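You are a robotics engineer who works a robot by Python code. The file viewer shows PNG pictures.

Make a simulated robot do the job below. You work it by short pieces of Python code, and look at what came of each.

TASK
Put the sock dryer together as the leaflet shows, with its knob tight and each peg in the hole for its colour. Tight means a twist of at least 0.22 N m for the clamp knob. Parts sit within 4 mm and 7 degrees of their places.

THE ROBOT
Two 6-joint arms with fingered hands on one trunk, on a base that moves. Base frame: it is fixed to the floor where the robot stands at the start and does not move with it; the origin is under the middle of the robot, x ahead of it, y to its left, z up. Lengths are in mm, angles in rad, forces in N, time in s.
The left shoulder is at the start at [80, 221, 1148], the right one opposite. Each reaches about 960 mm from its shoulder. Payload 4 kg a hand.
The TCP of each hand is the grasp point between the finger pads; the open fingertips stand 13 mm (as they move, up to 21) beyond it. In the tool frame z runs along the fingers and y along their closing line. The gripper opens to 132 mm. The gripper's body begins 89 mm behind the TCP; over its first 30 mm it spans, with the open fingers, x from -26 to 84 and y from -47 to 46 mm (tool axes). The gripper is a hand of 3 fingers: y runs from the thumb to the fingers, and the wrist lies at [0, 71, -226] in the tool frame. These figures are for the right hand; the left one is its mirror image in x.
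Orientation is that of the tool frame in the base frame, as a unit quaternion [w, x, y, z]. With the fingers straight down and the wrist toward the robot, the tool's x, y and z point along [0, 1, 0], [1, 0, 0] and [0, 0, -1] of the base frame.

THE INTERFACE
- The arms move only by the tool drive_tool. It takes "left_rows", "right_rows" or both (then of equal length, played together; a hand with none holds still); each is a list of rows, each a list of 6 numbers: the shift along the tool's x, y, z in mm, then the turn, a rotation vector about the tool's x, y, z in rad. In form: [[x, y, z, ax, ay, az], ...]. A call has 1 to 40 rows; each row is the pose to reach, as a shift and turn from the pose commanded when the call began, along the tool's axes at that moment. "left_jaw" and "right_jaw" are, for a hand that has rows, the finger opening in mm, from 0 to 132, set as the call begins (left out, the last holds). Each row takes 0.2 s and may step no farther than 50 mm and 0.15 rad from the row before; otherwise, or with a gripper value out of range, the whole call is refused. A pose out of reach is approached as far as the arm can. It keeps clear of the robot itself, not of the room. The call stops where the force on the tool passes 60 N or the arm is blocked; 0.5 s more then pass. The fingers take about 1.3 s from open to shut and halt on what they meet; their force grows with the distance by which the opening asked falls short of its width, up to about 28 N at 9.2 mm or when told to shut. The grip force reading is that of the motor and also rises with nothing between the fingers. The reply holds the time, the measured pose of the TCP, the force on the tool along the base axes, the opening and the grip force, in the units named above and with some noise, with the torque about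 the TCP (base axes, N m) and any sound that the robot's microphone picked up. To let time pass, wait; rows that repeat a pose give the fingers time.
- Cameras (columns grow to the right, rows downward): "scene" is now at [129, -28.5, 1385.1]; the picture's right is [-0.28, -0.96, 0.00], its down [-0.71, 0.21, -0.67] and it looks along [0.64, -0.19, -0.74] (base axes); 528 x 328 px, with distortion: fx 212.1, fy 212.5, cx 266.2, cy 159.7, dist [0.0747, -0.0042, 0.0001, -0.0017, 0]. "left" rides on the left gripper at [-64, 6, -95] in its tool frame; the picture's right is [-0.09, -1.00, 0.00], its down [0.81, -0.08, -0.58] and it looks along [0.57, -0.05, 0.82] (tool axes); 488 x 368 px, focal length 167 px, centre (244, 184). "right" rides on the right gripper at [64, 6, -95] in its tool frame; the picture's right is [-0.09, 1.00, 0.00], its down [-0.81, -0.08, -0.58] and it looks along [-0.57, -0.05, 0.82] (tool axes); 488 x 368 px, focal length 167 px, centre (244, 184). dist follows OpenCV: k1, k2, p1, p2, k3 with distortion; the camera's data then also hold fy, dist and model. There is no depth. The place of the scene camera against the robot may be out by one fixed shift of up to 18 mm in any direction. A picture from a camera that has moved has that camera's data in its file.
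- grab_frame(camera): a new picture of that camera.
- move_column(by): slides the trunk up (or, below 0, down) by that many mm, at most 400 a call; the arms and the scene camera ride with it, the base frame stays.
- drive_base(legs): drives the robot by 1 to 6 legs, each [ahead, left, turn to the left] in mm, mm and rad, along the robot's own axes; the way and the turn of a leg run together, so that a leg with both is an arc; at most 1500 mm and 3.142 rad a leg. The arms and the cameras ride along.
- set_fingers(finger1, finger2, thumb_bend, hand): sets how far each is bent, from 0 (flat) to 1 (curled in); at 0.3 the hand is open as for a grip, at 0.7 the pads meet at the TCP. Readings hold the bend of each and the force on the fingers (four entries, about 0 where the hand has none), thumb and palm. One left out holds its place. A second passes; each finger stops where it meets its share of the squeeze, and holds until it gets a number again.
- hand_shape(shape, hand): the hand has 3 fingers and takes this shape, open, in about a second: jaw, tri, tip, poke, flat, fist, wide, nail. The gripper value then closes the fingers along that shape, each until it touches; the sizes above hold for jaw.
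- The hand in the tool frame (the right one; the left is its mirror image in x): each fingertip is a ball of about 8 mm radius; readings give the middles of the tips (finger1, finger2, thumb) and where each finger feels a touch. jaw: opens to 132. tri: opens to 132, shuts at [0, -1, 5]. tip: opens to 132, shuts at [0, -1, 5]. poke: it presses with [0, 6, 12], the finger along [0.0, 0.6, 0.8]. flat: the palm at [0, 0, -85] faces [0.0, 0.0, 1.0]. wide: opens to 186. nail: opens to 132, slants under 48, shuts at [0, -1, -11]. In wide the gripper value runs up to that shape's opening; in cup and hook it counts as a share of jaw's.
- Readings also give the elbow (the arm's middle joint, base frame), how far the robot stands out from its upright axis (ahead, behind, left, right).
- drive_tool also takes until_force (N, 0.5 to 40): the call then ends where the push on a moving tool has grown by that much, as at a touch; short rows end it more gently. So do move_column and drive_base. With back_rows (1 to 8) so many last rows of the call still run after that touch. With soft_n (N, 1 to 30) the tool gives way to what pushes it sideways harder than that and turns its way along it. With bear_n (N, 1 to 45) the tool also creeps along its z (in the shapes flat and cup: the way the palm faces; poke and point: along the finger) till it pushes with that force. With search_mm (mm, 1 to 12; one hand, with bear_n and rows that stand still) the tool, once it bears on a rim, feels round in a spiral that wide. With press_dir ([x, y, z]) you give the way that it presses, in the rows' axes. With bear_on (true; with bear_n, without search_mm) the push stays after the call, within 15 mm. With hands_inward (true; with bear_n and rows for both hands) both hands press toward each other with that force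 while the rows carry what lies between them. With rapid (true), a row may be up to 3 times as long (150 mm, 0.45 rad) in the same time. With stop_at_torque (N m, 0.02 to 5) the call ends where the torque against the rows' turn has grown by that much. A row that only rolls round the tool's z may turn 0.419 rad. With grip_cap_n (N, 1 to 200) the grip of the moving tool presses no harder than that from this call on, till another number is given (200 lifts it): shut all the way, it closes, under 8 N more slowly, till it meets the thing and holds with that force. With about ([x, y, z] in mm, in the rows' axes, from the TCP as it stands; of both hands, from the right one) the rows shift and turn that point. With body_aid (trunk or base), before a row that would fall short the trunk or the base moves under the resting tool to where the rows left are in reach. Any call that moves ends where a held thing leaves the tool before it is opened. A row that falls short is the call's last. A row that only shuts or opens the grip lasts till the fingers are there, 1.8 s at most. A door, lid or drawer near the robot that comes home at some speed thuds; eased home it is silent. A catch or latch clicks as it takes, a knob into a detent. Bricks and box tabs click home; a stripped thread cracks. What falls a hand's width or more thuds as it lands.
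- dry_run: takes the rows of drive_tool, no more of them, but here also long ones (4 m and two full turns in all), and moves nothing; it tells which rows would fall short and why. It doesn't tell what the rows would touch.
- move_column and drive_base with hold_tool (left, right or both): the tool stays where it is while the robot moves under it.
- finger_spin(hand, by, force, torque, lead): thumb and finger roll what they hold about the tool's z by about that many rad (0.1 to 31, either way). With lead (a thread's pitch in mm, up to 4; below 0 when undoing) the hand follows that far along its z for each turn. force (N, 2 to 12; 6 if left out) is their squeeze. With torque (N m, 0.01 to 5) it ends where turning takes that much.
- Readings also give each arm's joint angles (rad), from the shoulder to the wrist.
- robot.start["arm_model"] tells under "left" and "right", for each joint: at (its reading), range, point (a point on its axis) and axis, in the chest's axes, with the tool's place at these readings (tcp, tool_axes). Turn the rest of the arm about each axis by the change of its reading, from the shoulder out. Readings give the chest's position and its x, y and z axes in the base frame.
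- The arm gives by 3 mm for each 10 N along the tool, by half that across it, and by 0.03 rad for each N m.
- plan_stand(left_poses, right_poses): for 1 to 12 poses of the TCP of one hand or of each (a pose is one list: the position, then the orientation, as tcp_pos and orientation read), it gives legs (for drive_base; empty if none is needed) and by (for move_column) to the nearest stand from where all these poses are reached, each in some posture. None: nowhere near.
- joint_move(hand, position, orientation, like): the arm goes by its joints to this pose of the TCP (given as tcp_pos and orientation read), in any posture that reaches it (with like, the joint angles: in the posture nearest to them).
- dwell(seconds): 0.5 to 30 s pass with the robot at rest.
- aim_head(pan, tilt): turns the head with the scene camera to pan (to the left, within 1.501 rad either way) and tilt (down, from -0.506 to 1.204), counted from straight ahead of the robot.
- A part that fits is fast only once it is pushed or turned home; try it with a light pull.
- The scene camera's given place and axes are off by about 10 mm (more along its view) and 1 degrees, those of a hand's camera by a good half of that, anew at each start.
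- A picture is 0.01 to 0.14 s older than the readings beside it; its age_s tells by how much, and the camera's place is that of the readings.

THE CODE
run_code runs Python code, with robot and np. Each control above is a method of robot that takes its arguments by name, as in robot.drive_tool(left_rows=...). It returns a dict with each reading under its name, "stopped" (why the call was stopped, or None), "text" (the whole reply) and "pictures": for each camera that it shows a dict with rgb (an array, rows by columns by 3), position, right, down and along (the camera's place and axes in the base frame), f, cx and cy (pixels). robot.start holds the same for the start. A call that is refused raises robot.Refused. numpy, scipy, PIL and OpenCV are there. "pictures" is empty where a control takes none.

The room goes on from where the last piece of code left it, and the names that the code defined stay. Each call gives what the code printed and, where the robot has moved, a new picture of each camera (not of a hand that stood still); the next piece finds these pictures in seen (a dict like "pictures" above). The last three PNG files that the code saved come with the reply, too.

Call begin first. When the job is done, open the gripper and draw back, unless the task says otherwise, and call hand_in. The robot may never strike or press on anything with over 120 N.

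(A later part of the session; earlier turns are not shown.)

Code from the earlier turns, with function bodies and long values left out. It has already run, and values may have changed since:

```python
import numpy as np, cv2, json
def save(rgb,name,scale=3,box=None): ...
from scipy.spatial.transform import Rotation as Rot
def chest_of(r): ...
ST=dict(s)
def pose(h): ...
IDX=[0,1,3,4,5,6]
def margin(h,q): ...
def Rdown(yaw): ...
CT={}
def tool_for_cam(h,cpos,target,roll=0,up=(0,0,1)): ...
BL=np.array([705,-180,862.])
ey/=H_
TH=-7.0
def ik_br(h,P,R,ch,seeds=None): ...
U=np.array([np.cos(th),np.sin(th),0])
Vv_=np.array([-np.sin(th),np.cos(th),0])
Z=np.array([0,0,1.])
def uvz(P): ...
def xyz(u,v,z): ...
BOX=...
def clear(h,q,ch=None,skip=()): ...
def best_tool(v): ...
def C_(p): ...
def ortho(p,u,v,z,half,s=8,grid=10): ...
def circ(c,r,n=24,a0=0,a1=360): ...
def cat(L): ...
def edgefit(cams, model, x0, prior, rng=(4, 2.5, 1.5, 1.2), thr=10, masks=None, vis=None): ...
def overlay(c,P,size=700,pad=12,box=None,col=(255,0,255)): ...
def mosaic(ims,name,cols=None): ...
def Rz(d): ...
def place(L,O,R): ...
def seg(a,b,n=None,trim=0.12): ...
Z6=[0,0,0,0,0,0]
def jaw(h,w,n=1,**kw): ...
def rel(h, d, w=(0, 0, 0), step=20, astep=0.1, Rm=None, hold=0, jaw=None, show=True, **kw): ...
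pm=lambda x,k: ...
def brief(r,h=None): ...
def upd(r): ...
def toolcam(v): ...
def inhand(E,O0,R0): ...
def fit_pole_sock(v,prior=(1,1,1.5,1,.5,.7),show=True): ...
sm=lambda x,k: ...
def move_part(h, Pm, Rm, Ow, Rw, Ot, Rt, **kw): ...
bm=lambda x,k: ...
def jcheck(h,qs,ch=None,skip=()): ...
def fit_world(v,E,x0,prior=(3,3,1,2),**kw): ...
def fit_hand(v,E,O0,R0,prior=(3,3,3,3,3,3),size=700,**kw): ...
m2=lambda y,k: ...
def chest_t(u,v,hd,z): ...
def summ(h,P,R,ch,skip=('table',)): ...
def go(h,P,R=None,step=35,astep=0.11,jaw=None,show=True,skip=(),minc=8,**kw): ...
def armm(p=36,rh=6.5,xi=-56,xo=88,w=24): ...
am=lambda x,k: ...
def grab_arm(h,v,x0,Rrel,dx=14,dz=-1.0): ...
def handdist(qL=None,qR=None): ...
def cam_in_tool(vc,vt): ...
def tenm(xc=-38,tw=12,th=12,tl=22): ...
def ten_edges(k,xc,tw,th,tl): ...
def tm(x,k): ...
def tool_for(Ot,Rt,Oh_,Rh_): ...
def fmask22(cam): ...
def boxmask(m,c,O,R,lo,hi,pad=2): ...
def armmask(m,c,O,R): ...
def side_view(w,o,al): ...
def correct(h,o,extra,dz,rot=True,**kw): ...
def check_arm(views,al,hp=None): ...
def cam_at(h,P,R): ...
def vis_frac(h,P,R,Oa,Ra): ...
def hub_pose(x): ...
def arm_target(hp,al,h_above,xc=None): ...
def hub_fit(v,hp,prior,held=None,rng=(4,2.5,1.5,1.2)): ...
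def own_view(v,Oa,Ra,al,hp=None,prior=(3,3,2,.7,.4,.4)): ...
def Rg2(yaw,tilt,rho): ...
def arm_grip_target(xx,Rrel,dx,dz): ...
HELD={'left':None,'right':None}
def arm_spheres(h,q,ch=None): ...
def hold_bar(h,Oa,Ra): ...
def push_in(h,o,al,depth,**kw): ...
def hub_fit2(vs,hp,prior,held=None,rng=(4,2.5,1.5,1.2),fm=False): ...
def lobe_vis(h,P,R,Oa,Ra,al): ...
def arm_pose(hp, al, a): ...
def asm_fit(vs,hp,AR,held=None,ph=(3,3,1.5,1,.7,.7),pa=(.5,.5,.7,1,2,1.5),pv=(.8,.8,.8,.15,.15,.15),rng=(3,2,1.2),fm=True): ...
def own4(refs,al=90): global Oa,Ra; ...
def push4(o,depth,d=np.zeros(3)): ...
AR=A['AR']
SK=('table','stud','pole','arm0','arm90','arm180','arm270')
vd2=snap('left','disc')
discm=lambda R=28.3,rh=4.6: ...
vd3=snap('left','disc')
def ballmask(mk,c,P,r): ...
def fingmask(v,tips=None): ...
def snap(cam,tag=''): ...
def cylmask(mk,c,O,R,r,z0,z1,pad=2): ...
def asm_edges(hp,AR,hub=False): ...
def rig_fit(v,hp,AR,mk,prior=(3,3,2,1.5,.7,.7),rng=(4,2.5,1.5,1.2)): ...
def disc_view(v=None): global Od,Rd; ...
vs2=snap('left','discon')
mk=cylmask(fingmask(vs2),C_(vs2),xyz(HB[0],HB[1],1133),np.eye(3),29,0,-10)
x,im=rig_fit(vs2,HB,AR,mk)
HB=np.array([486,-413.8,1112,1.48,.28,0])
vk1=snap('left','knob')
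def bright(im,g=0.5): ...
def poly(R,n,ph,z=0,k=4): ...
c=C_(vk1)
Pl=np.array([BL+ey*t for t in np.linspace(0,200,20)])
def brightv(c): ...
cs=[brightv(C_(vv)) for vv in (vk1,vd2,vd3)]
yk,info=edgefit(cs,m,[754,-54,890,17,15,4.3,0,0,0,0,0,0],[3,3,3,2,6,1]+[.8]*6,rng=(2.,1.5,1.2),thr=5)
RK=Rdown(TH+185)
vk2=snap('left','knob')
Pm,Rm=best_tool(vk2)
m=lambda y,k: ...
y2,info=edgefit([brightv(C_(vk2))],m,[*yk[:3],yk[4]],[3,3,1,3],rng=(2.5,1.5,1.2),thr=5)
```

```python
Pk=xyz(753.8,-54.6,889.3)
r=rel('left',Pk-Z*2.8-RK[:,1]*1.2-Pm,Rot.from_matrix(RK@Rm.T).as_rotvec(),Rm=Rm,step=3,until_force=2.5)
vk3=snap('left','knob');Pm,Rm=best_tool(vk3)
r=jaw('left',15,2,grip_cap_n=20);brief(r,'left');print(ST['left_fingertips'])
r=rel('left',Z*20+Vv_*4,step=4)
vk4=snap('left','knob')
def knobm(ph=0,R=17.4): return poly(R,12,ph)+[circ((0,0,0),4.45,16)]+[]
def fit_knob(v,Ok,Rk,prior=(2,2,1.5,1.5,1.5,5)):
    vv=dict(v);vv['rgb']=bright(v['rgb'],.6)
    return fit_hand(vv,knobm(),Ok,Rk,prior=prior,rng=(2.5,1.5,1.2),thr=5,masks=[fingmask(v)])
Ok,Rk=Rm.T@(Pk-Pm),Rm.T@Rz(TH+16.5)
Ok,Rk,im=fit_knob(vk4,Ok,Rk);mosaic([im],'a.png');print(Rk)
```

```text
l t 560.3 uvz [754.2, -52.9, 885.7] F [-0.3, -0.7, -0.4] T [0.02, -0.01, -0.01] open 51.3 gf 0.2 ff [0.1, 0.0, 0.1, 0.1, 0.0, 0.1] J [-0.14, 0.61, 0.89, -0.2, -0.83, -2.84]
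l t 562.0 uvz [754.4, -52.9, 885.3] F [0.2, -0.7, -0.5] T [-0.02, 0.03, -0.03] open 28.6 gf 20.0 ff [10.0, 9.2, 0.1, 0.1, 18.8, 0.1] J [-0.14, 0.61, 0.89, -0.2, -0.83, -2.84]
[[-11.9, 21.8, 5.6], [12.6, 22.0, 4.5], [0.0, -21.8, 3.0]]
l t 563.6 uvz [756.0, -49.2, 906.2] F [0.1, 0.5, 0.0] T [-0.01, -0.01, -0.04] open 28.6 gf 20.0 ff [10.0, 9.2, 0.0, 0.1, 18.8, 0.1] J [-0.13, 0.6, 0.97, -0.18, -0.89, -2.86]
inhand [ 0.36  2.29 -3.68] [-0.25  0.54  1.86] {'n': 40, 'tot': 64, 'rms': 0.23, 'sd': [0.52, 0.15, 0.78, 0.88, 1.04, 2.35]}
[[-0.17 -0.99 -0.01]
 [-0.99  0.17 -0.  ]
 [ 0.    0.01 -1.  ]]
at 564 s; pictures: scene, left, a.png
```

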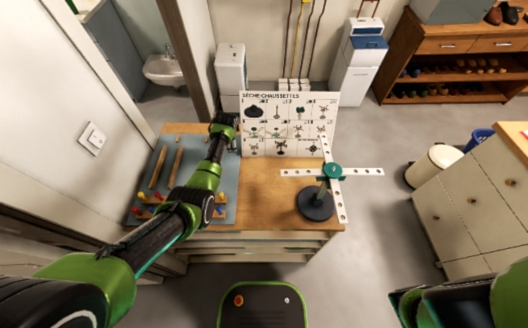

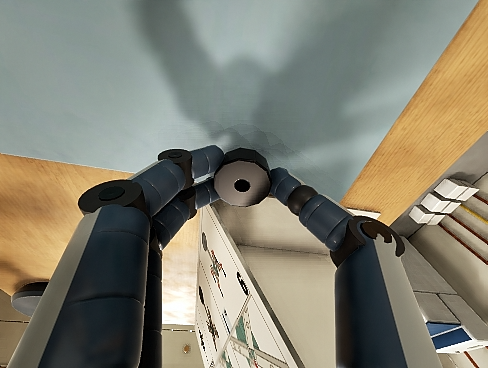

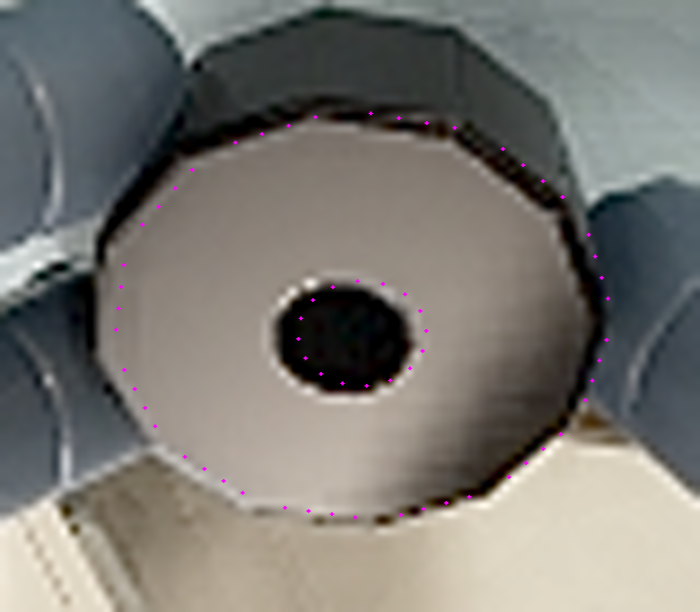

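```python
def knobm2(Ok,Rk,R=17.5):
    E=poly(R,12,0)+[circ((0,0,0),4.5,20)]
    cl=Rk.T@(CT['left'][0]-Ok);a0=np.arctan2(cl[1],cl[0])
    for p,t in poly(R,12,0,-20):
        if np.cos(np.arctan2(p[:,1].mean(),p[:,0].mean())-a0)>0.75:E.append((p,t))
    return E
def fit_knob(v,Ok,Rk,prior=(2,2,1.5,1.5,1.5,5),rng=(2.5,1.5,1.2)):
    vv=dict(v);vv['rgb']=bright(v['rgb'],.7)
    return fit_hand(vv,knobm2(Ok,Rk),Ok,Rk,prior=prior,rng=rng,thr=5)
Ok,Rk,im=fit_knob(vk4,Ok+[0,1.2,0],Rk);mosaic([im],'a.png');print(Rk)
```

```text
inhand [ 1.88  3.53 -2.74] [ 2.32  1.22 -2.32] {'n': 80, 'tot': 80, 'rms': 0.22, 'sd': [0.2, 0.1, 0.31, 0.65, 0.43, 1.56]}
[[-0.21 -0.98 -0.03]
 [-0.98  0.21  0.04]
 [-0.03  0.04 -1.  ]]
at 564 s; pictures: a.png
```

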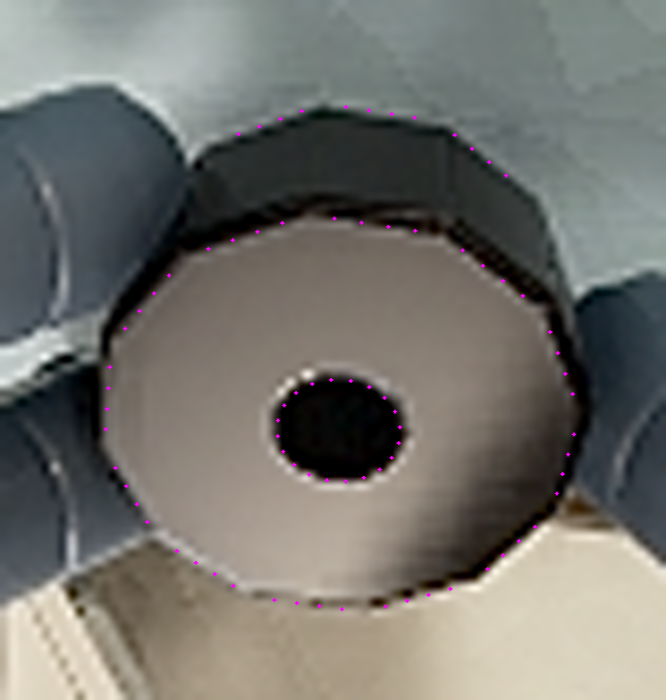

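```python
HELD['left']=[(Ok+[0,0,10],20)]
go('left',xyz(745,-38,960),Rdown(TH+190),skip=('table','leaf'),step=20)
go('left',xyz(700,-20,1040),Rdown(TH+195),step=30)
go('left',xyz(600,-170,1200),Rdown(TH+192),step=30)
r=upd(robot.move_column(by=100));brief(r)
go('left',xyz(486,-414,1230),Rdown(TH+180),step=30)
ch=chest_of(ST);print(uvz(ch[0]),ST['trunk travel left (down, up)'])
for zz in (1170,1150):
    print(zz,[(yaw,summ('left',xyz(486,-414,zz),Rdown(TH+yaw),ch,skip=SK+('disc',))[:1]) for yaw in (130,140,150,210,220,230,240,250)])
    print([yaw for yaw in range(-180,180,10) if ik_br('left',xyz(486,-414,zz),Rdown(TH+yaw),ch)])
```

```text
l t 565.1 uvz [743.2, -38.1, 958.6] F [0.0, 0.1, 0.0] T [-0.01, 0.01, -0.03] open 28.6 gf 20.5 ff [10.1, 9.3, 0.1, 0.1, 18.7, 0.1] J [-0.12, 0.55, 1.21, -0.22, -1.08, -2.8]
l t 566.4 uvz [700.1, -19.7, 1040.3] F [-0.6, -0.4, -1.0] T [-0.01, 0.03, 0.02] open 28.9 gf 20.1 ff [10.7, 9.5, 0.1, 0.0, 19.4, 0.0] J [-0.11, 0.48, 1.56, -0.23, -1.38, -2.81]
l t 568.8 uvz [602.6, -171.1, 1200.6] F [1.0, -0.6, 0.5] T [0.0, 0.01, -0.01] open 28.9 gf 19.7 ff [10.9, 9.5, 0.1, 0.0, 19.3, 0.0] J [-0.45, 0.6, 1.92, -0.44, -1.9, -2.75]
l t 570.6 uvz [602.5, -171.5, 1300.0] F [-0.1, 0.0, -0.3] T [0.01, 0.0, -0.01] open 28.9 gf 19.8 ff [10.9, 9.5, 0.0, 0.0, 19.2, 0.0] J [-0.45, 0.6, 1.92, -0.44, -1.9, -2.75]
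r t 570.6 uvz [249.5, -866.2, 1226.9] F [0.0, 0.2, -0.4] T [-0.05, 0.03, -0.01] open 42.4 gf 0.0 ff [0.0, 0.1, 0.0, 0.0, 0.1, 0.0] J [1.36, 0.25, 2.2, 0.41, -1.71, 2.7]
l t 573.2 uvz [485.4, -414.2, 1231.2] F [0.3, -1.0, 0.1] T [0.01, 0.02, 0.0] open 28.7 gf 20.5 ff [10.7, 9.7, 0.0, 0.0, 18.8, 0.0] J [-0.95, 0.6, 1.66, -0.56, -1.77, -2.44]
[  26.78 -203.35 1559.7 ] [-812.0, 28.0]
1170 [(130, []), (140, [([-0.87, 0.46, 1.69, -0.11, -1.46, -3.0], {})]), (150, [([-0.89, 0.46, 1.68, -0.23, -1.48, -2.83], {})]), (210, [([-0.97, 0.61, 1.44, -0.74, -1.88, -1.94], {})]), (220, [([-0.97, 0.64, 1.38, -0.77, -1.97, -1.8], {})]), (230, []), (240, []), (250, [])]
[-180, -170, -160, -150, -140, 40, 50, 60, 70, 80, 90, 100, 110, 120, 140, 150, 160, 170]
1150 [(130, []), (140, [([-0.87, 0.43, 1.67, -0.11, -1.41, -2.99], {})]), (150, [([-0.89, 0.44, 1.65, -0.23, -1.43, -2.82], {})]), (210, [([-0.97, 0.59, 1.41, -0.73, -1.85, -1.91], {})]), (220, [([-0.97, 0.62, 1.35, -0.75, -1.94, -1.77], {})]), (230, []), (240, []), (250, [])]
[-180, -170, -160, -150, -140, 40, 50, 60, 70, 80, 90, 100, 110, 120, 140, 150, 160, 170]
at 573 s; pictures: scene, right, left
```

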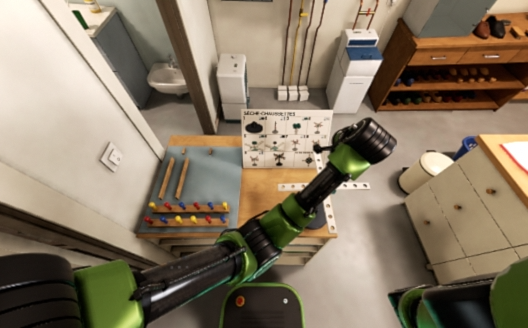

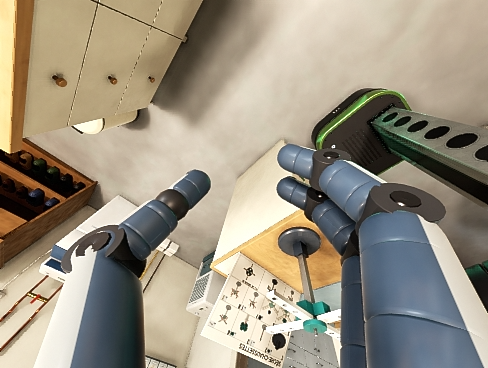

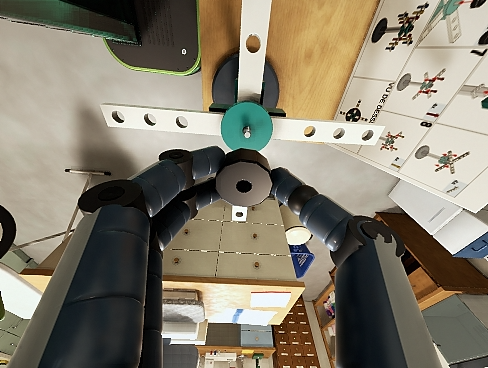

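```python
qL=ik_br('left',xyz(486,-414,1165),Rdown(TH+200),ch)[0]
qL2=ik_br('left',xyz(486,-414,1150),Rdown(TH+150),ch)[0]
res=[]
T_=xyz(486,-414,1150)
for az in (205,225,245,270):
  for dist in (150,180):
    for el in (5,15):
      cp=T_+dist*(np.cos(np.radians(el))*(np.cos(np.radians(az))*U+np.sin(np.radians(az))*Vv_)+np.sin(np.radians(el))*Z)
      for aim in (0,-60,-120):
        for roll in (0,45,90,-45,-90,180):
            P,R=tool_for_cam('right',cp,T_+Z*aim,roll)
            for q in ik_br('right',P,R,ch):
                cl=clear('right',q);mc=min(v[0] for v in cl.values())
                if mc>25 and margin('right',q)>0.1:
                    hd=min(handdist(qL,q)[0],handdist(qL2,q)[0])
                    if hd>30:res.append((az,dist,el,aim,roll,mc,hd,q[IDX].round(2).tolist(),uvz(P).round(0).tolist()))
for r_ in res[:60]:print(r_)
print(len(res))
```

```text
0
at 573 s; pictures: none, as the robot has not moved
```

```python
res=[];n=0
for az in (225,250,280,310):
  for dist in (190,240):
    for el in (0,12):
      cp=T_+dist*(np.cos(np.radians(el))*(np.cos(np.radians(az))*U+np.sin(np.radians(az))*Vv_)+np.sin(np.radians(el))*Z)
      for aim in (0,-100):
        for roll in (0,60,120,-60,-120,180):
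            P,R=tool_for_cam('right',cp,T_+Z*aim,roll)
            for q in ik_br('right',P,R,ch):
                cl=clear('right',q);mc=min(v[0] for v in cl.values())
                hd=min(handdist(qL,q)[0],handdist(qL2,q)[0]);n+=1
                if mc>10 and hd>10:res.append((az,dist,el,aim,roll,mc,hd,round(margin('right',q),2),q[IDX].round(2).tolist(),uvz(P).round(0).tolist()))
for r_ in res[:50]:print(r_)
print(len(res),n)
```

```text
(225, 190, 0, 0, 180, 12, 31, 0.02, [0.79, -0.5, 2.37, 0.87, -1.05, -2.99], [424.0, -477.0, 1150.0])
(225, 190, 0, -100, -120, 11, 23, 0.02, [0.59, -0.05, 2.08, 0.26, -1.98, -2.13], [416.0, -485.0, 1102.0])
(225, 190, 12, 0, 180, 25, 16, 0.07, [0.62, -0.44, 2.5, 0.52, -1.16, -2.78], [426.0, -475.0, 1168.0])
(225, 190, 12, -100, 60, 19, 27, 0.17, [1.06, -0.48, 1.97, -1.39, 1.84, -2.47], [412.0, -487.0, 1129.0])
(225, 190, 12, -100, 60, 19, 27, 0.17, [1.06, -0.48, 1.97, 1.76, -1.84, 0.67], [412.0, -487.0, 1129.0])
(225, 190, 12, -100, 180, 14, 22, 0.09, [0.32, -0.36, 2.48, -0.03, -1.34, -2.68], [413.0, -488.0, 1128.0])
(225, 240, 0, 0, 120, 52, 54, 0.48, [1.18, -0.67, 2.09, 2.01, -1.28, 1.62], [389.0, -512.0, 1151.0])
(225, 240, 0, 0, -120, 41, 53, 0.04, [0.93, -0.08, 2.03, 0.78, -1.96, -2.28], [389.0, -512.0, 1149.0])
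(225, 240, 0, -100, 120, 47, 61, 0.37, [1.13, -0.7, 2.2, 1.68, -1.2, 1.53], [383.0, -517.0, 1111.0])
(225, 240, 0, -100, 120, 47, 61, 0.37, [1.13, -0.7, 2.2, -1.46, 1.2, -1.61], [383.0, -517.0, 1111.0])
(225, 240, 0, -100, -120, 47, 68, 0.0, [0.77, -0.07, 2.09, 0.36, -2.01, -2.27], [383.0, -518.0, 1110.0])
(225, 240, 12, 0, 60, 55, 34, 0.05, [1.14, -0.44, 1.81, -0.96, 1.95, -2.4], [390.0, -509.0, 1179.0])
(225, 240, 12, 0, 60, 55, 34, 0.05, [1.14, -0.44, 1.81, 2.18, -1.95, 0.74], [390.0, -509.0, 1179.0])
(225, 240, 12, 0, 120, 59, 41, 0.26, [1.13, -0.71, 2.31, 1.79, -1.18, 1.69], [391.0, -510.0, 1179.0])
(225, 240, 12, 0, 120, 59, 41, 0.26, [1.13, -0.71, 2.3, -1.35, 1.18, -1.45], [391.0, -510.0, 1179.0])
(225, 240, 12, 0, 180, 56, 50, 0.04, [0.87, -0.43, 2.52, 0.69, -1.32, -2.95], [391.0, -510.0, 1179.0])
(225, 240, 12, -100, 120, 56, 48, 0.17, [1.03, -0.73, 2.39, 1.46, -1.11, 1.65], [381.0, -519.0, 1146.0])
(225, 240, 12, -100, 120, 56, 48, 0.17, [1.03, -0.73, 2.39, -1.68, 1.11, -1.49], [381.0, -519.0, 1146.0])
(225, 240, 12, -100, 180, 47, 71, 0.02, [0.6, -0.4, 2.54, 0.23, -1.35, -2.88], [381.0, -520.0, 1145.0])
(250, 240, 0, 0, 120, 20, 73, 0.49, [1.08, -0.26, 1.84, 1.94, -1.51, 1.9], [439.0, -544.0, 1151.0])
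(250, 240, 0, 0, 120, 20, 73, 0.49, [1.08, -0.26, 1.84, -1.2, 1.52, -1.24], [439.0, -544.0, 1151.0])
(250, 240, 12, 0, 120, 29, 61, 0.51, [1.05, -0.28, 2.05, 1.77, -1.5, 1.95], [440.0, -541.0, 1179.0])
(250, 240, 12, 0, 120, 29, 61, 0.51, [1.05, -0.28, 2.05, -1.37, 1.5, -1.19], [440.0, -541.0, 1179.0])
(250, 240, 12, -100, 120, 21, 65, 0.42, [1.02, -0.29, 2.14, 1.5, -1.54, 1.81], [435.0, -554.0, 1146.0])
(250, 240, 12, -100, 120, 21, 66, 0.42, [1.02, -0.29, 2.14, -1.64, 1.54, -1.33], [435.0, -554.0, 1146.0])
(280, 190, 12, 0, 180, 17, 11, 0.06, [0.6, 0.2, 1.87, 1.05, -1.77, 2.94], [502.0, -499.0, 1168.0])
(280, 240, 12, 0, 180, 28, 54, 0.1, [0.68, 0.3, 1.77, 1.08, -1.82, 2.9], [510.0, -547.0, 1179.0])
(310, 240, 0, 0, 180, 32, 42, 0.02, [0.49, 0.67, 0.97, 1.16, -1.98, 2.54], [575.0, -519.0, 1150.0])
(310, 240, 0, -100, 180, 31, 59, 0.12, [0.45, 0.51, 1.31, 0.95, -1.88, 2.38], [580.0, -525.0, 1111.0])
(310, 240, 12, 0, 180, 47, 39, 0.0, [0.47, 0.59, 1.3, 1.1, -2.0, 2.6], [573.0, -517.0, 1179.0])
(310, 240, 12, -100, 180, 39, 54, 0.1, [0.43, 0.47, 1.54, 0.88, -1.9, 2.4], [582.0, -527.0, 1145.0])
31 85
at 573 s; pictures: none, as the robot has not moved
```

```python
go('left',xyz(486,-414,1200),Rdown(TH+210),skip=('stud',))
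def knob_view(v=None,prior=(1.5,1.5,1,1.5,1.5,6),show=True):
    global Ok,Rk
    v=v or snap('left','knob');Ok,Rk,im=fit_knob(v,Ok,Rk,prior)
    Pm,Rm=best_tool(v);Ow,Rw=Pm+Rm@Ok,Rm@Rk
    mk=cylmask(fingmask(v),C_(v),Ow,Rw,18,0,-20);cylmask(mk,C_(v),xyz(HB[0],HB[1],1133),np.eye(3),29,0,-10)
    x,im2=rig_fit(v,HB,AR,mk)
    O,Rh=hub_pose(x);top=O+Rh[:,2]*35.5;bot=Ow-Rw[:,2]*20
    e=bot-top;print('knob bottom - stud top (uvz)',uvz(e),'tilt',uvz(Rw[:,2]-Rh[:,2])*57.3,'axis in tool',Rk[:,2]*57.3)
    if show:mosaic([im,im2],'a.png')
    return dict(Pm=Pm,Rm=Rm,Ow=Ow,Rw=Rw,e=e,Rh=Rh,x=x,v=v)
o=knob_view()
```

```text
l t 574.7 uvz [485.8, -414.2, 1200.8] F [-0.3, -0.1, -0.4] T [0.03, 0.06, 0.01] open 28.7 gf 20.0 ff [10.8, 9.6, 0.0, 0.1, 18.8, 0.0] J [-0.97, 0.64, 1.48, -0.76, -1.94, -1.99]
inhand [ 2.46  2.36 -2.41] [-0.53 -0.42 -1.17] {'n': 80, 'tot': 80, 'rms': 0.21, 'sd': [0.18, 0.08, 0.3, 0.62, 0.4, 1.55]}
rig [ 486.11 -414.88 1112.62    1.46    0.56    0.05] {'n': 302, 'tot': 720, 'rms': 0.15, 'sd': [0.07, 0.05, 0.18, 0.03, 0.22, 0.08]}
knob bottom - stud top (uvz) [-0.1  -2.46 35.64] tilt [-2.27  1.01 -0.04] axis in tool [ -1.4    1.78 -57.26]
at 575 s; pictures: scene, left, a.png
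```

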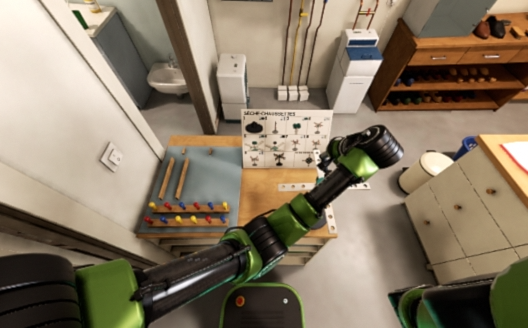

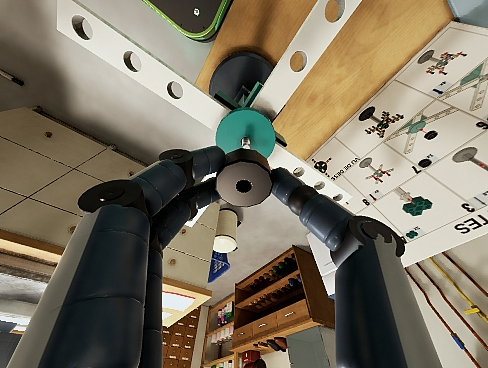

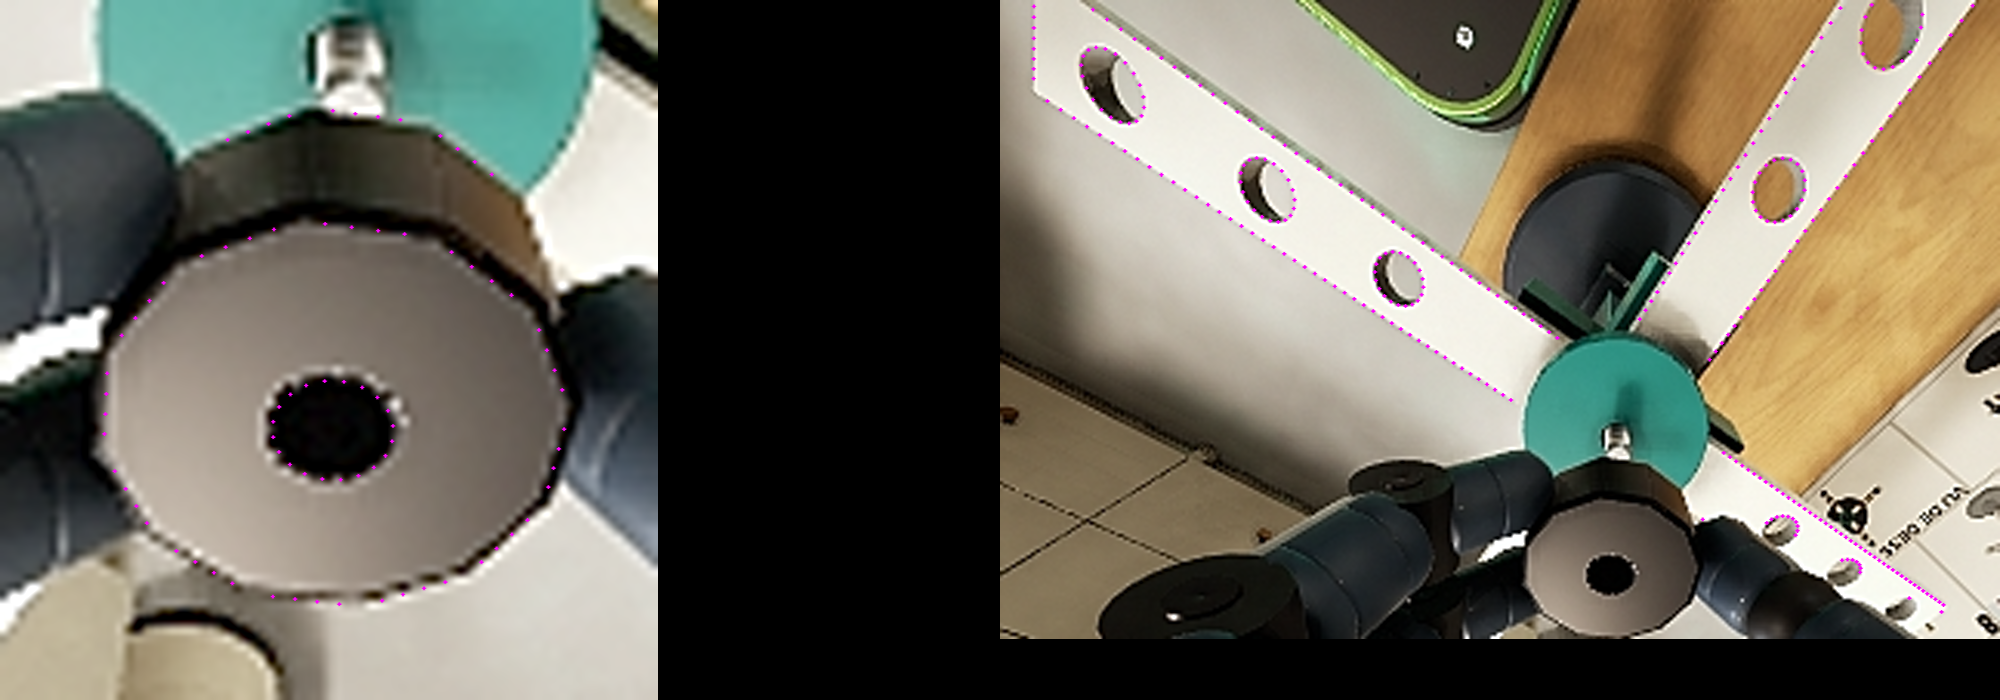

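```python
def kmodel(Ok,Rk,Rt_,rh,Rb,hb=-20):
    E=poly(Rt_,12,0)+[circ((0,0,0),rh,20)]
    cl=Rk.T@(CT['left'][0]-Ok);a0=np.arctan2(cl[1],cl[0])
    for p,t in poly(Rb,12,0,hb):
        if np.cos(np.arctan2(p[:,1].mean(),p[:,0].mean())-a0)>0.7:E.append((p,t))
    return E
for vv in (vk4,o['v']):
    c=toolcam(vv);O0=np.array([1.1,2.9,-4.3]);
    m=lambda x,k: place(kmodel(O0,Rk,*x[6:9]),O0+x[:3],Rot.from_rotvec(np.radians(x[3:6])).as_matrix()@Rk)
    x,info=edgefit([c],m,[0,0,0,0,0,0,17,4.8,17.4],[1,2,.4,2,2,5,1,1,.15],rng=(2,1.5,1.2),thr=4)
    R1=Rot.from_rotvec(np.radians(x[3:6])).as_matrix()@Rk
    print(O0+x[:3],R1[:,2]*57.3,x[6:],info)
mosaic([bright(overlay(c,m(x,0)[0],900),.6)],'a.png')
```

```text
[ 0.91  3.56 -4.08] [ -2.55   2.56 -57.19] [17.11  4.72 17.3 ] {'n': 80, 'tot': 80, 'rms': 0.2, 'sd': [0.27, 0.08, 0.36, 0.65, 0.7, 1.52, 0.14, 0.1, 0.13]}
[ 1.19  2.53 -4.06] [ -2.21   1.58 -57.24] [17.02  4.72 17.28] {'n': 80, 'tot': 80, 'rms': 0.2, 'sd': [0.27, 0.08, 0.36, 0.72, 0.68, 1.61, 0.12, 0.1, 0.13]}
at 575 s; pictures: a.png
```

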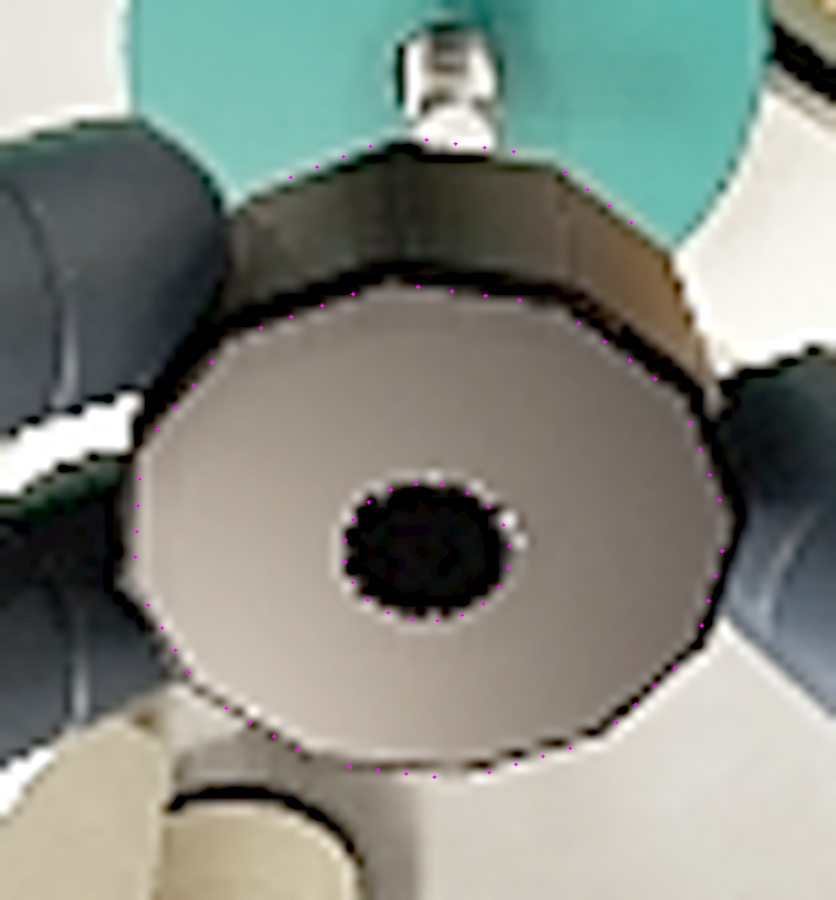

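```python
for vv in (vk2,vk3):
    c=toolcam(vv);Pm,Rm=best_tool(vv);O0=Rm.T@(Pk-Pm);R0=Rm.T@Rz(TH+16.5)
    m=lambda x,k: place(kmodel(O0,R0,x[6],x[7],17.4,x[8]),O0+x[:3],Rot.from_rotvec(np.radians(x[3:6])).as_matrix()@R0)
    x,info=edgefit([c],m,[0,0,0,0,0,0,17,4.7,-20],[1,2,.5,.2,.2,5,1,1,3],rng=(2,1.5,1.2),thr=4)
    print(O0+x[:3],x[3:],info)
    m=lambda x,k: place(kmodel(O0,R0,17.05,4.7,17.4,-20),O0+x[:3],Rot.from_rotvec(np.radians(x[3:6])).as_matrix()@R0)
    x,info=edgefit([c],m,[0,0,0,0,0,0],[1,2,.5,2,2,5],rng=(2,1.5,1.2),thr=4)
    print('  free tilt',O0+x[:3],(Rot.from_rotvec(np.radians(x[3:6])).as_matrix()@R0)[:,2]*57.3,info)
mosaic([bright(overlay(c,m(x,0)[0],900),.6)],'a.png')
```

```text
[ 0.47  0.38 23.46] [  0.04   0.     0.91  17.23   4.68 -18.  ] {'n': 79, 'tot': 80, 'rms': 0.2, 'sd': [0.27, 0.11, 0.48, 0.2, 0.2, 1.8, 0.12, 0.12, 0.62]}
  free tilt [ 0.54  0.52 23.51] [ -2.05   1.54 -57.24] {'n': 79, 'tot': 80, 'rms': 0.19, 'sd': [0.17, 0.09, 0.35, 0.8, 0.51, 1.75]}
[ 0.54  1.88 -3.31] [  0.05   0.02   0.79  17.17   4.73 -17.45] {'n': 79, 'tot': 80, 'rms': 0.18, 'sd': [0.34, 0.08, 0.46, 0.19, 0.19, 1.57, 0.12, 0.1, 0.5]}
  free tilt [ 0.44  1.93 -3.39] [ -0.87   0.25 -57.29] {'n': 79, 'tot': 80, 'rms': 0.22, 'sd': [0.22, 0.07, 0.32, 0.81, 0.64, 1.64]}
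at 575 s; pictures: a.png
```

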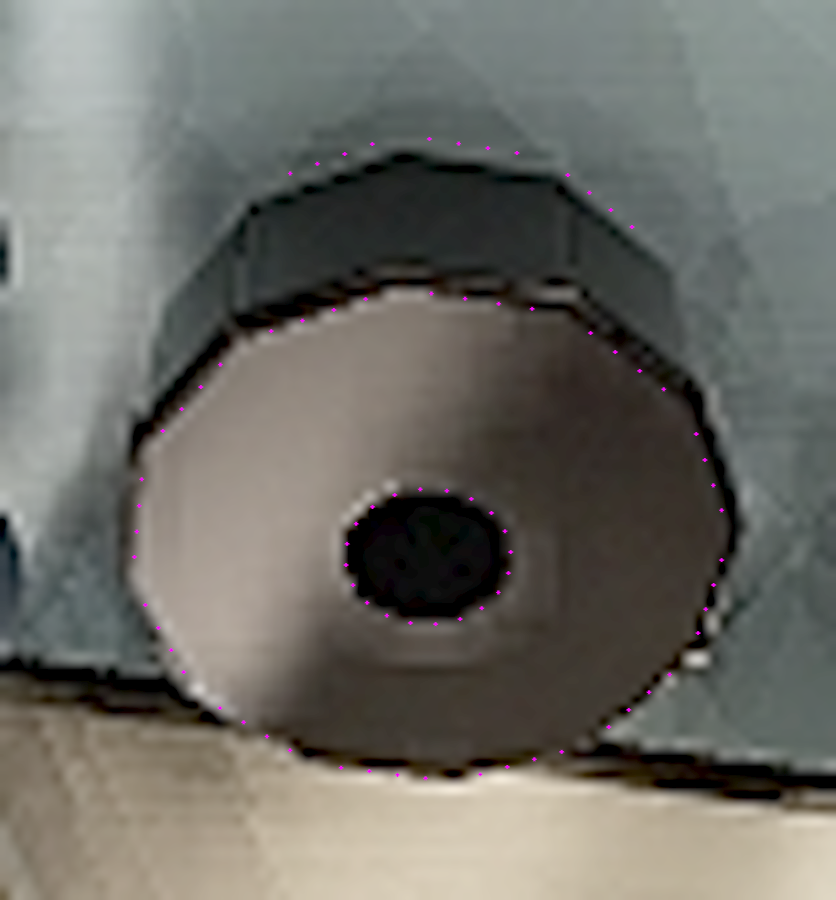

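```python
def fit_knob(v,Ok,Rk,prior=(1,2,.5,1,1,5),rng=(2,1.5,1.2)):
    return fit_hand(v,kmodel(Ok,Rk,17.15,4.72,17.4,-17.7),Ok,Rk,prior=prior,rng=rng,thr=4)
Ok=np.array([0.8,2.5,-3.9]);Rk=Rot.from_rotvec(np.cross(Rk[:,2],[0,0,-1])).as_matrix()@Rk
o=knob_view(o['v'],prior=(1,2,.5,1,1,5))
w=np.cross(o['Rw'][:,2],o['Rh'][:,2])*0.7
rel('left',-o['e']+Z*4,w,Rm=o['Rm'],step=5,until_force=2.5)
o=knob_view(prior=(1,2,.3,.7,.7,5))
```

```text
inhand [ 1.2   2.51 -3.87] [ 0.55 -0.22  1.12] {'n': 80, 'tot': 80, 'rms': 0.17, 'sd': [0.16, 0.07, 0.26, 0.61, 0.4, 1.45]}
rig [ 486.11 -414.89 1112.62    1.46    0.56    0.05] {'n': 302, 'tot': 720, 'rms': 0.15, 'sd': [0.07, 0.05, 0.18, 0.03, 0.22, 0.08]}
knob bottom - stud top (uvz) [-1.53 -1.17 37.09] tilt [-0.4   0.23  0.  ] axis in tool [  0.21   0.55 -57.3 ]
l t 577.2 uvz [488.7, -412.2, 1167.2] F [0.3, 0.2, 0.3] T [-0.03, 0.0, -0.03] open 28.7 gf 19.9 ff [10.8, 9.6, 0.0, 0.1, 18.7, 0.0] J [-0.97, 0.6, 1.44, -0.74, -1.88, -1.94]
inhand [ 1.21  2.52 -3.87] [ 0.1   0.06 -0.09] {'n': 80, 'tot': 80, 'rms': 0.19, 'sd': [0.14, 0.07, 0.22, 0.51, 0.39, 1.45]}
rig [ 486.6  -413.82 1111.34    1.37    0.62    0.28] {'n': 234, 'tot': 720, 'rms': 0.18, 'sd': [0.07, 0.06, 0.26, 0.03, 0.23, 0.12]}
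knob bottom - stud top (uvz) [-0.4  -0.17  4.07] tilt [-0.59  0.14  0.  ] axis in tool [  0.15   0.65 -57.3 ]
at 578 s; pictures: scene, left, a.png
```

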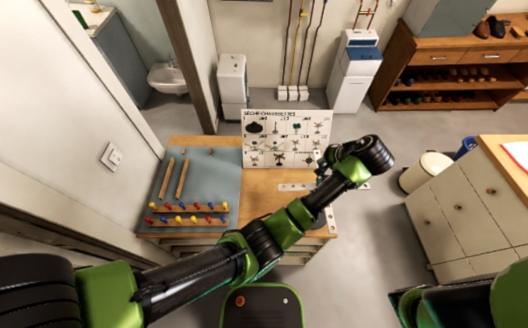

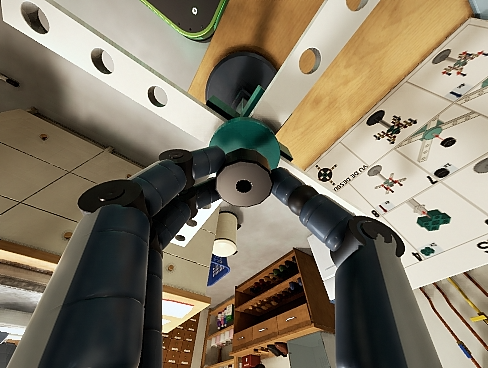

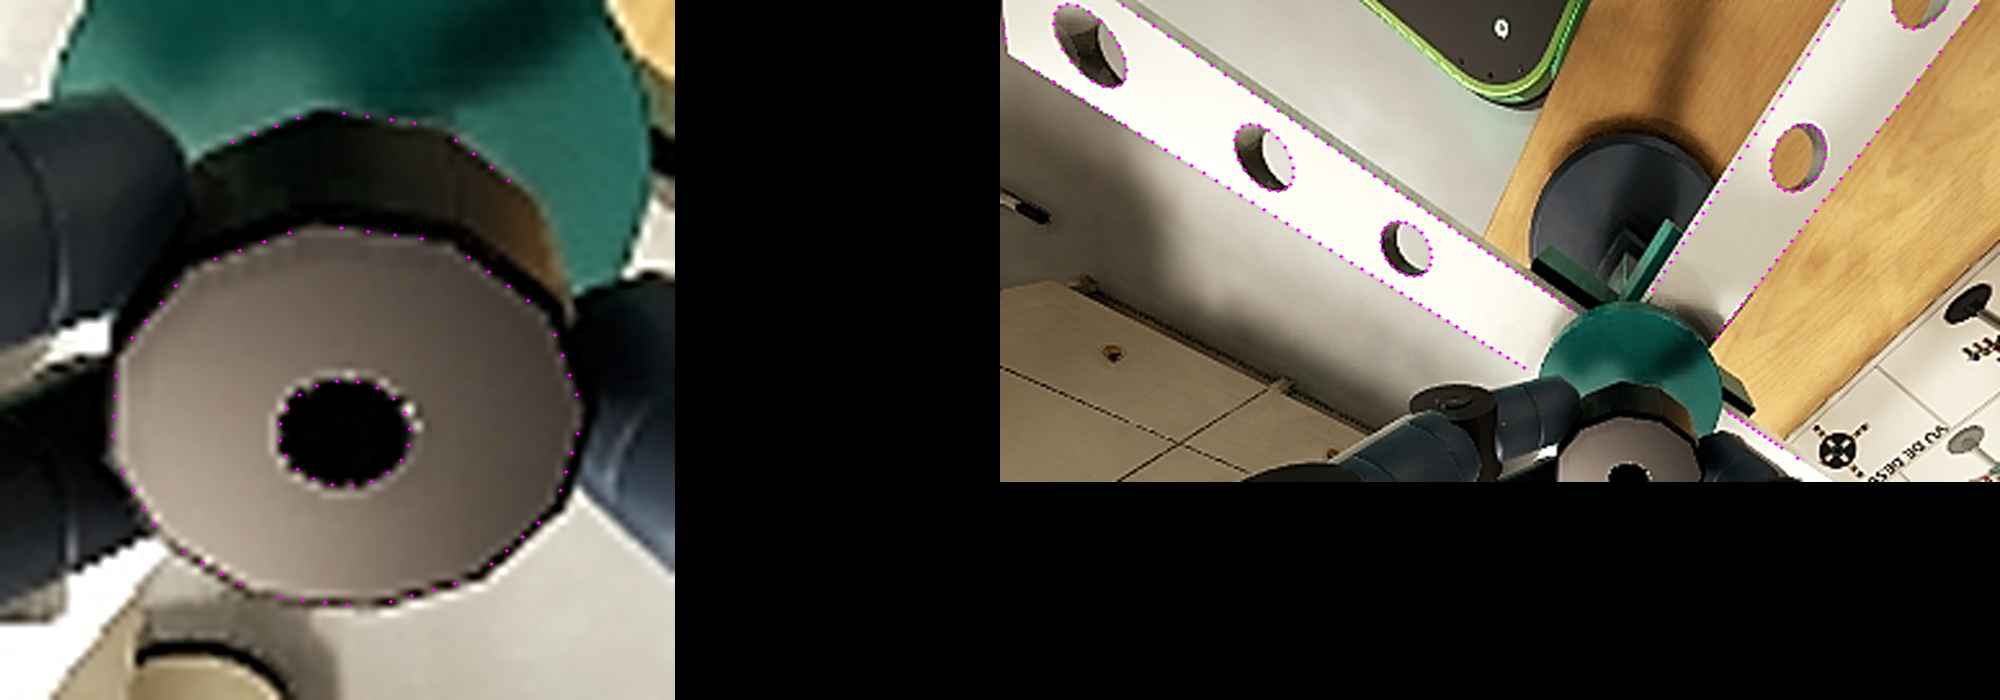

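```python
rel('left',U*0.4+Vv_*0.1-Z*1,Rm=o['Rm'])
r=rel('left',-Z*12,step=0.8,until_force=2.5)
o=knob_view(prior=(1,2,.3,.7,.7,5));print(ST['left_mean force'])
```

```text
l t 578.3 uvz [487.0, -412.6, 1166.1] F [0.4, -0.7, -0.8] T [0.04, -0.03, 0.05] open 27.5 gf 20.1 ff [9.8, 9.3, 0.0, 0.1, 17.7, 0.0] J [-0.97, 0.6, 1.44, -0.74, -1.88, -1.94]
  >> ["stopped in row 16 (left hand): the force on the tool changed by as much as was asked; the commanded pose now lies on the row's line, as far along as the tool got"]
l t 582.4 uvz [488.0, -412.7, 1154.5] F [-0.6, -0.5, -0.4] T [-0.01, 0.03, -0.02] open 27.4 gf 20.1 ff [9.8, 9.4, 0.1, 0.0, 17.4, 0.0] J [-0.97, 0.59, 1.42, -0.73, -1.86, -1.92]
STOPPED: stopped in row 16 (left hand): the force on the tool changed by as much as was asked; the commanded pose now lies on the row's line, as far along as the tool got
inhand [ 0.7   2.14 -3.87] [-0.15 -0.32  0.09] {'n': 80, 'tot': 80, 'rms': 0.22, 'sd': [0.15, 0.08, 0.23, 0.57, 0.42, 1.63]}
rig [ 486.11 -413.88 1112.95    1.49    0.33   -0.41] {'n': 240, 'tot': 720, 'rms': 0.2, 'sd': [0.06, 0.08, 0.18, 0.04, 0.11, 0.11]}
knob bottom - stud top (uvz) [  0.51  -0.45 -10.11] tilt [ 0.39 -0.38 -0.  ] axis in tool [  0.47   0.5  -57.3 ]
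[0.17, -0.21, -1.27]
at 583 s; pictures: scene, left, a.png
```

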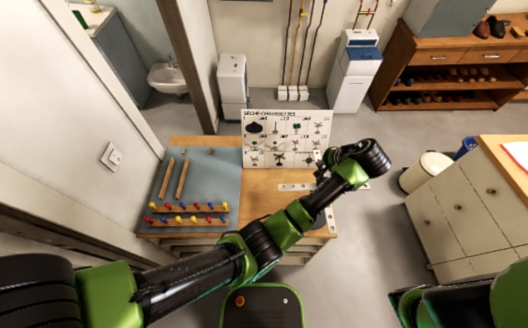

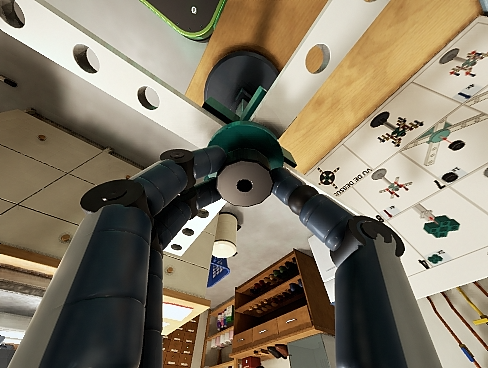

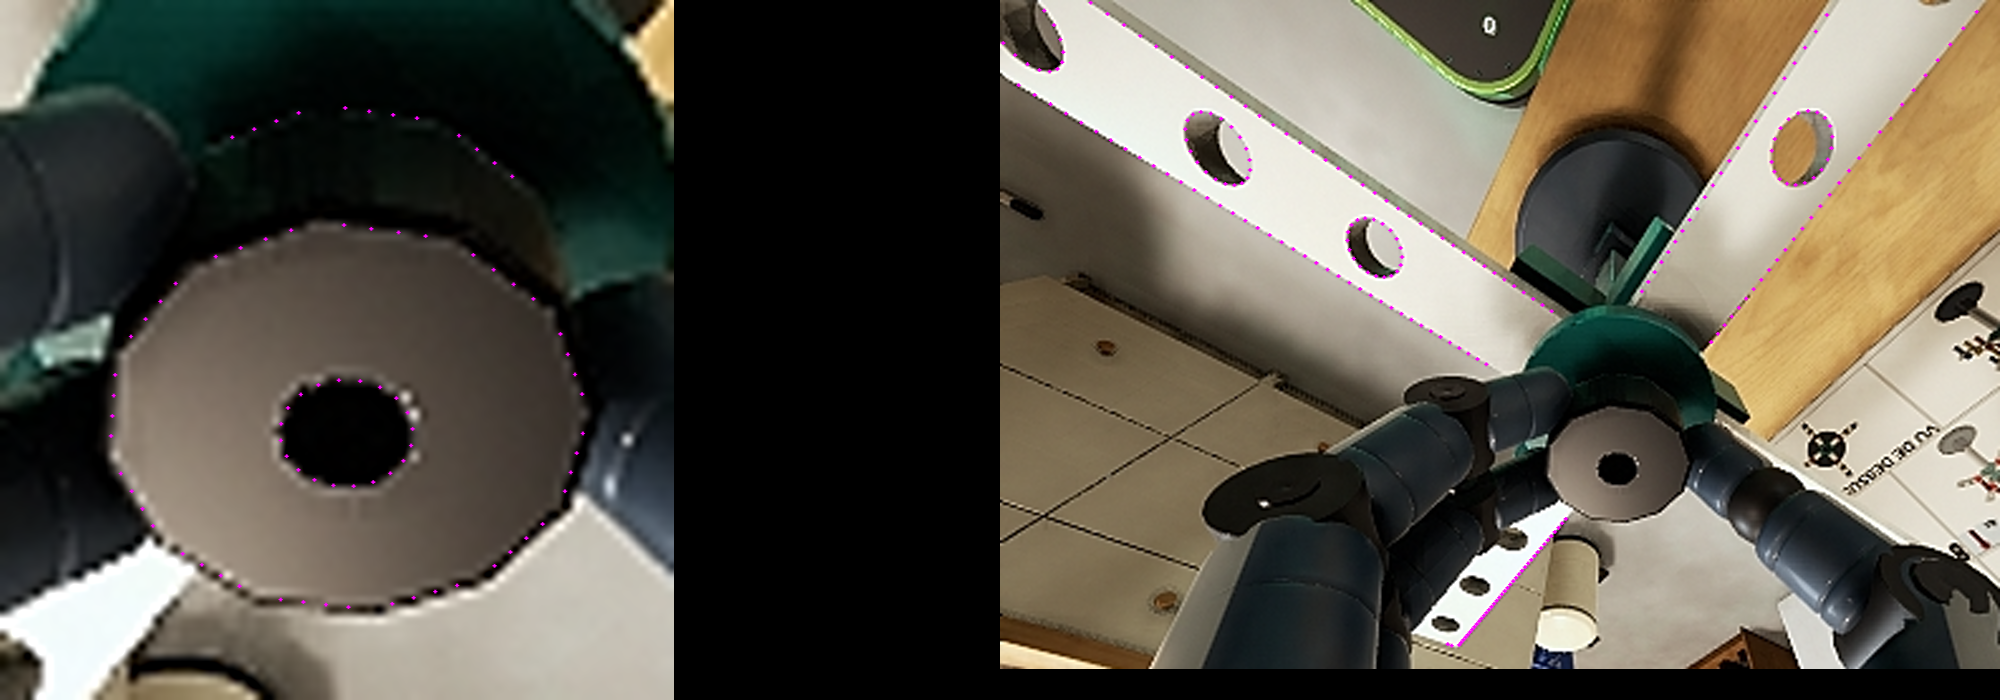

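```python
r=upd(robot.drive_tool(left_rows=[Z6]*3,bear_n=4));brief(r,'left')
def turn(a,step=0.1,about=None,**kw):
    n=int(np.ceil(abs(a)/step));ab=[float(Ok[0]),float(Ok[1]),0.] if about is None else about
    r=upd(robot.drive_tool(left_rows=[[0,0,0,0,0,float(a*(i+1)/n)] for i in range(n)],about=ab,**kw));brief(r,'left');return r
def yawL():
    R=pose('left')[1];return (np.degrees(np.arctan2(R[1,1],R[0,1]))-TH)%360
o=knob_view(prior=(1,2,.3,.7,.7,5),show=False);print(ST['left_mean force'])
r=turn(1.1,bear_n=4,stop_at_torque=0.15)
print(yawL());print(r['text'])
o=knob_view(prior=(1,2,.3,.7,.7,5));print(ST['left_mean force'])
```

```text
l t 583.6 uvz [488.7, -412.3, 1152.8] F [0.3, 0.8, 4.9] T [0.0, 0.02, -0.03] open 27.5 gf 20.0 ff [10.1, 9.9, 0.0, 0.0, 18.2, 0.1] J [-0.97, 0.59, 1.42, -0.73, -1.85, -1.92]
inhand [ 0.95  2.05 -4.07] [-0.38 -0.09  0.32] {'n': 78, 'tot': 80, 'rms': 0.22, 'sd': [0.15, 0.07, 0.23, 0.57, 0.45, 1.65]}
rig [ 486.74 -414.26 1112.1     1.59    0.34   -0.26] {'n': 237, 'tot': 720, 'rms': 0.19, 'sd': [0.06, 0.07, 0.16, 0.04, 0.1, 0.11]}
knob bottom - stud top (uvz) [  0.63  -0.71 -10.53] tilt [ 0.51 -0.12 -0.  ] axis in tool [  0.56   0.12 -57.3 ]
[0.37, -0.04, 5.48]
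l t 586.8 uvz [489.9, -415.1, 1153.3] F [-1.1, 1.1, 3.2] T [0.03, 0.04, 0.05] open 27.9 gf 19.9 ff [10.9, 10.3, 0.0, 0.1, 18.6, 0.0] J [-0.89, 0.45, 1.65, -0.2, -1.43, -2.87]
147.05455758476108
clock: 586.8
left_tcp_pos: [435.7, -471.7, 1153.3]
left_orientation: [0.0, -0.423, 0.906, 0.0]
left_wrist_force: [-1.1, 1.1, 3.2]
left_ft_torque: [0.03, 0.04, 0.05]
left_opening: 27.9
left_gripper_force: 19.9
left_shape: jaw
left_bend: [0.62, 0.63, 0.62]
left_finger forces: [10.9, 10.3, 0.0, 0.1, 18.6, 0.0]
left_fingertips: [[-11.8, 21.2, 4.9], [12.2, 21.5, 4.6], [-0.1, -21.6, 4.1]]
left_touch: [[-8.9, 16.7, 4.7], [8.9, 15.9, 4.1], [-0.4, -16.2, 4.3]]
left_joint angles: [-0.887, 0.452, 0.0, 1.651, -0.199, -1.431, -2.873]
left_elbow: [212.6, -159.2, 1239.3]
right_tcp_pos: [142.5, -889.4, 1227.2]
right_orientation: [-0.01, -0.355, 0.933, -0.063]
right_wrist_force: [0.0, 0.1, 0.0]
right_ft_torque: [0.01, 0.04, -0.03]
right_opening: 42.4
right_gripper_force: 0.0
right_shape: jaw
right_bend: [0.57, 0.57, 0.57]
right_finger forces: [0.1, 0.0, 0.1, 0.1, 0.0, 0.0]
right_fingertips: [[12.2, 30.4, 5.0], [-12.5, 29.1, 6.4], [0.5, -29.2, 3.9]]
right_joint angles: [1.358, 0.251, 0.0, 2.197, 0.407, -1.707, 2.697]
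right_elbow: [63.0, -560.8, 1208.3]
left joints allow a turn about the tool's z of: [0.0, -1.396]
trunk travel left (down, up): [-812.0, 28.0]
robot x, y, heading: [1.7, -200.4, -0.119]
stands out: [525.0, 290.0, 319.0, 720.0]
chest position: [2.6, -205.0, 1559.0]
chest axes: [[0.9927, -0.1207, -0.0013], [0.1207, 0.9927, 0.0017], [0.001, -0.0019, 1.0]]
head pan, tilt: [0.002, 0.948]
inhand [ 0.71  1.68 -4.35] [ 0.17  0.1  -0.86] {'n': 79, 'tot': 80, 'rms': 0.23, 'sd': [0.16, 0.1, 0.24, 0.53, 0.39, 1.67]}
rig [ 488.23 -410.43 1116.23    0.4     0.96   -0.2 ] {'n': 235, 'tot': 720, 'rms': 0.22, 'sd': [0.06, 0.12, 0.25, 0.04, 0.1, 0.16]}
knob bottom - stud top (uvz) [ -0.37  -4.82 -14.21] tilt [-0.2   0.77  0.01] axis in tool [  0.46   0.28 -57.3 ]
[-0.46, 0.76, 3.53]
at 587 s; pictures: scene, left, a.png
```

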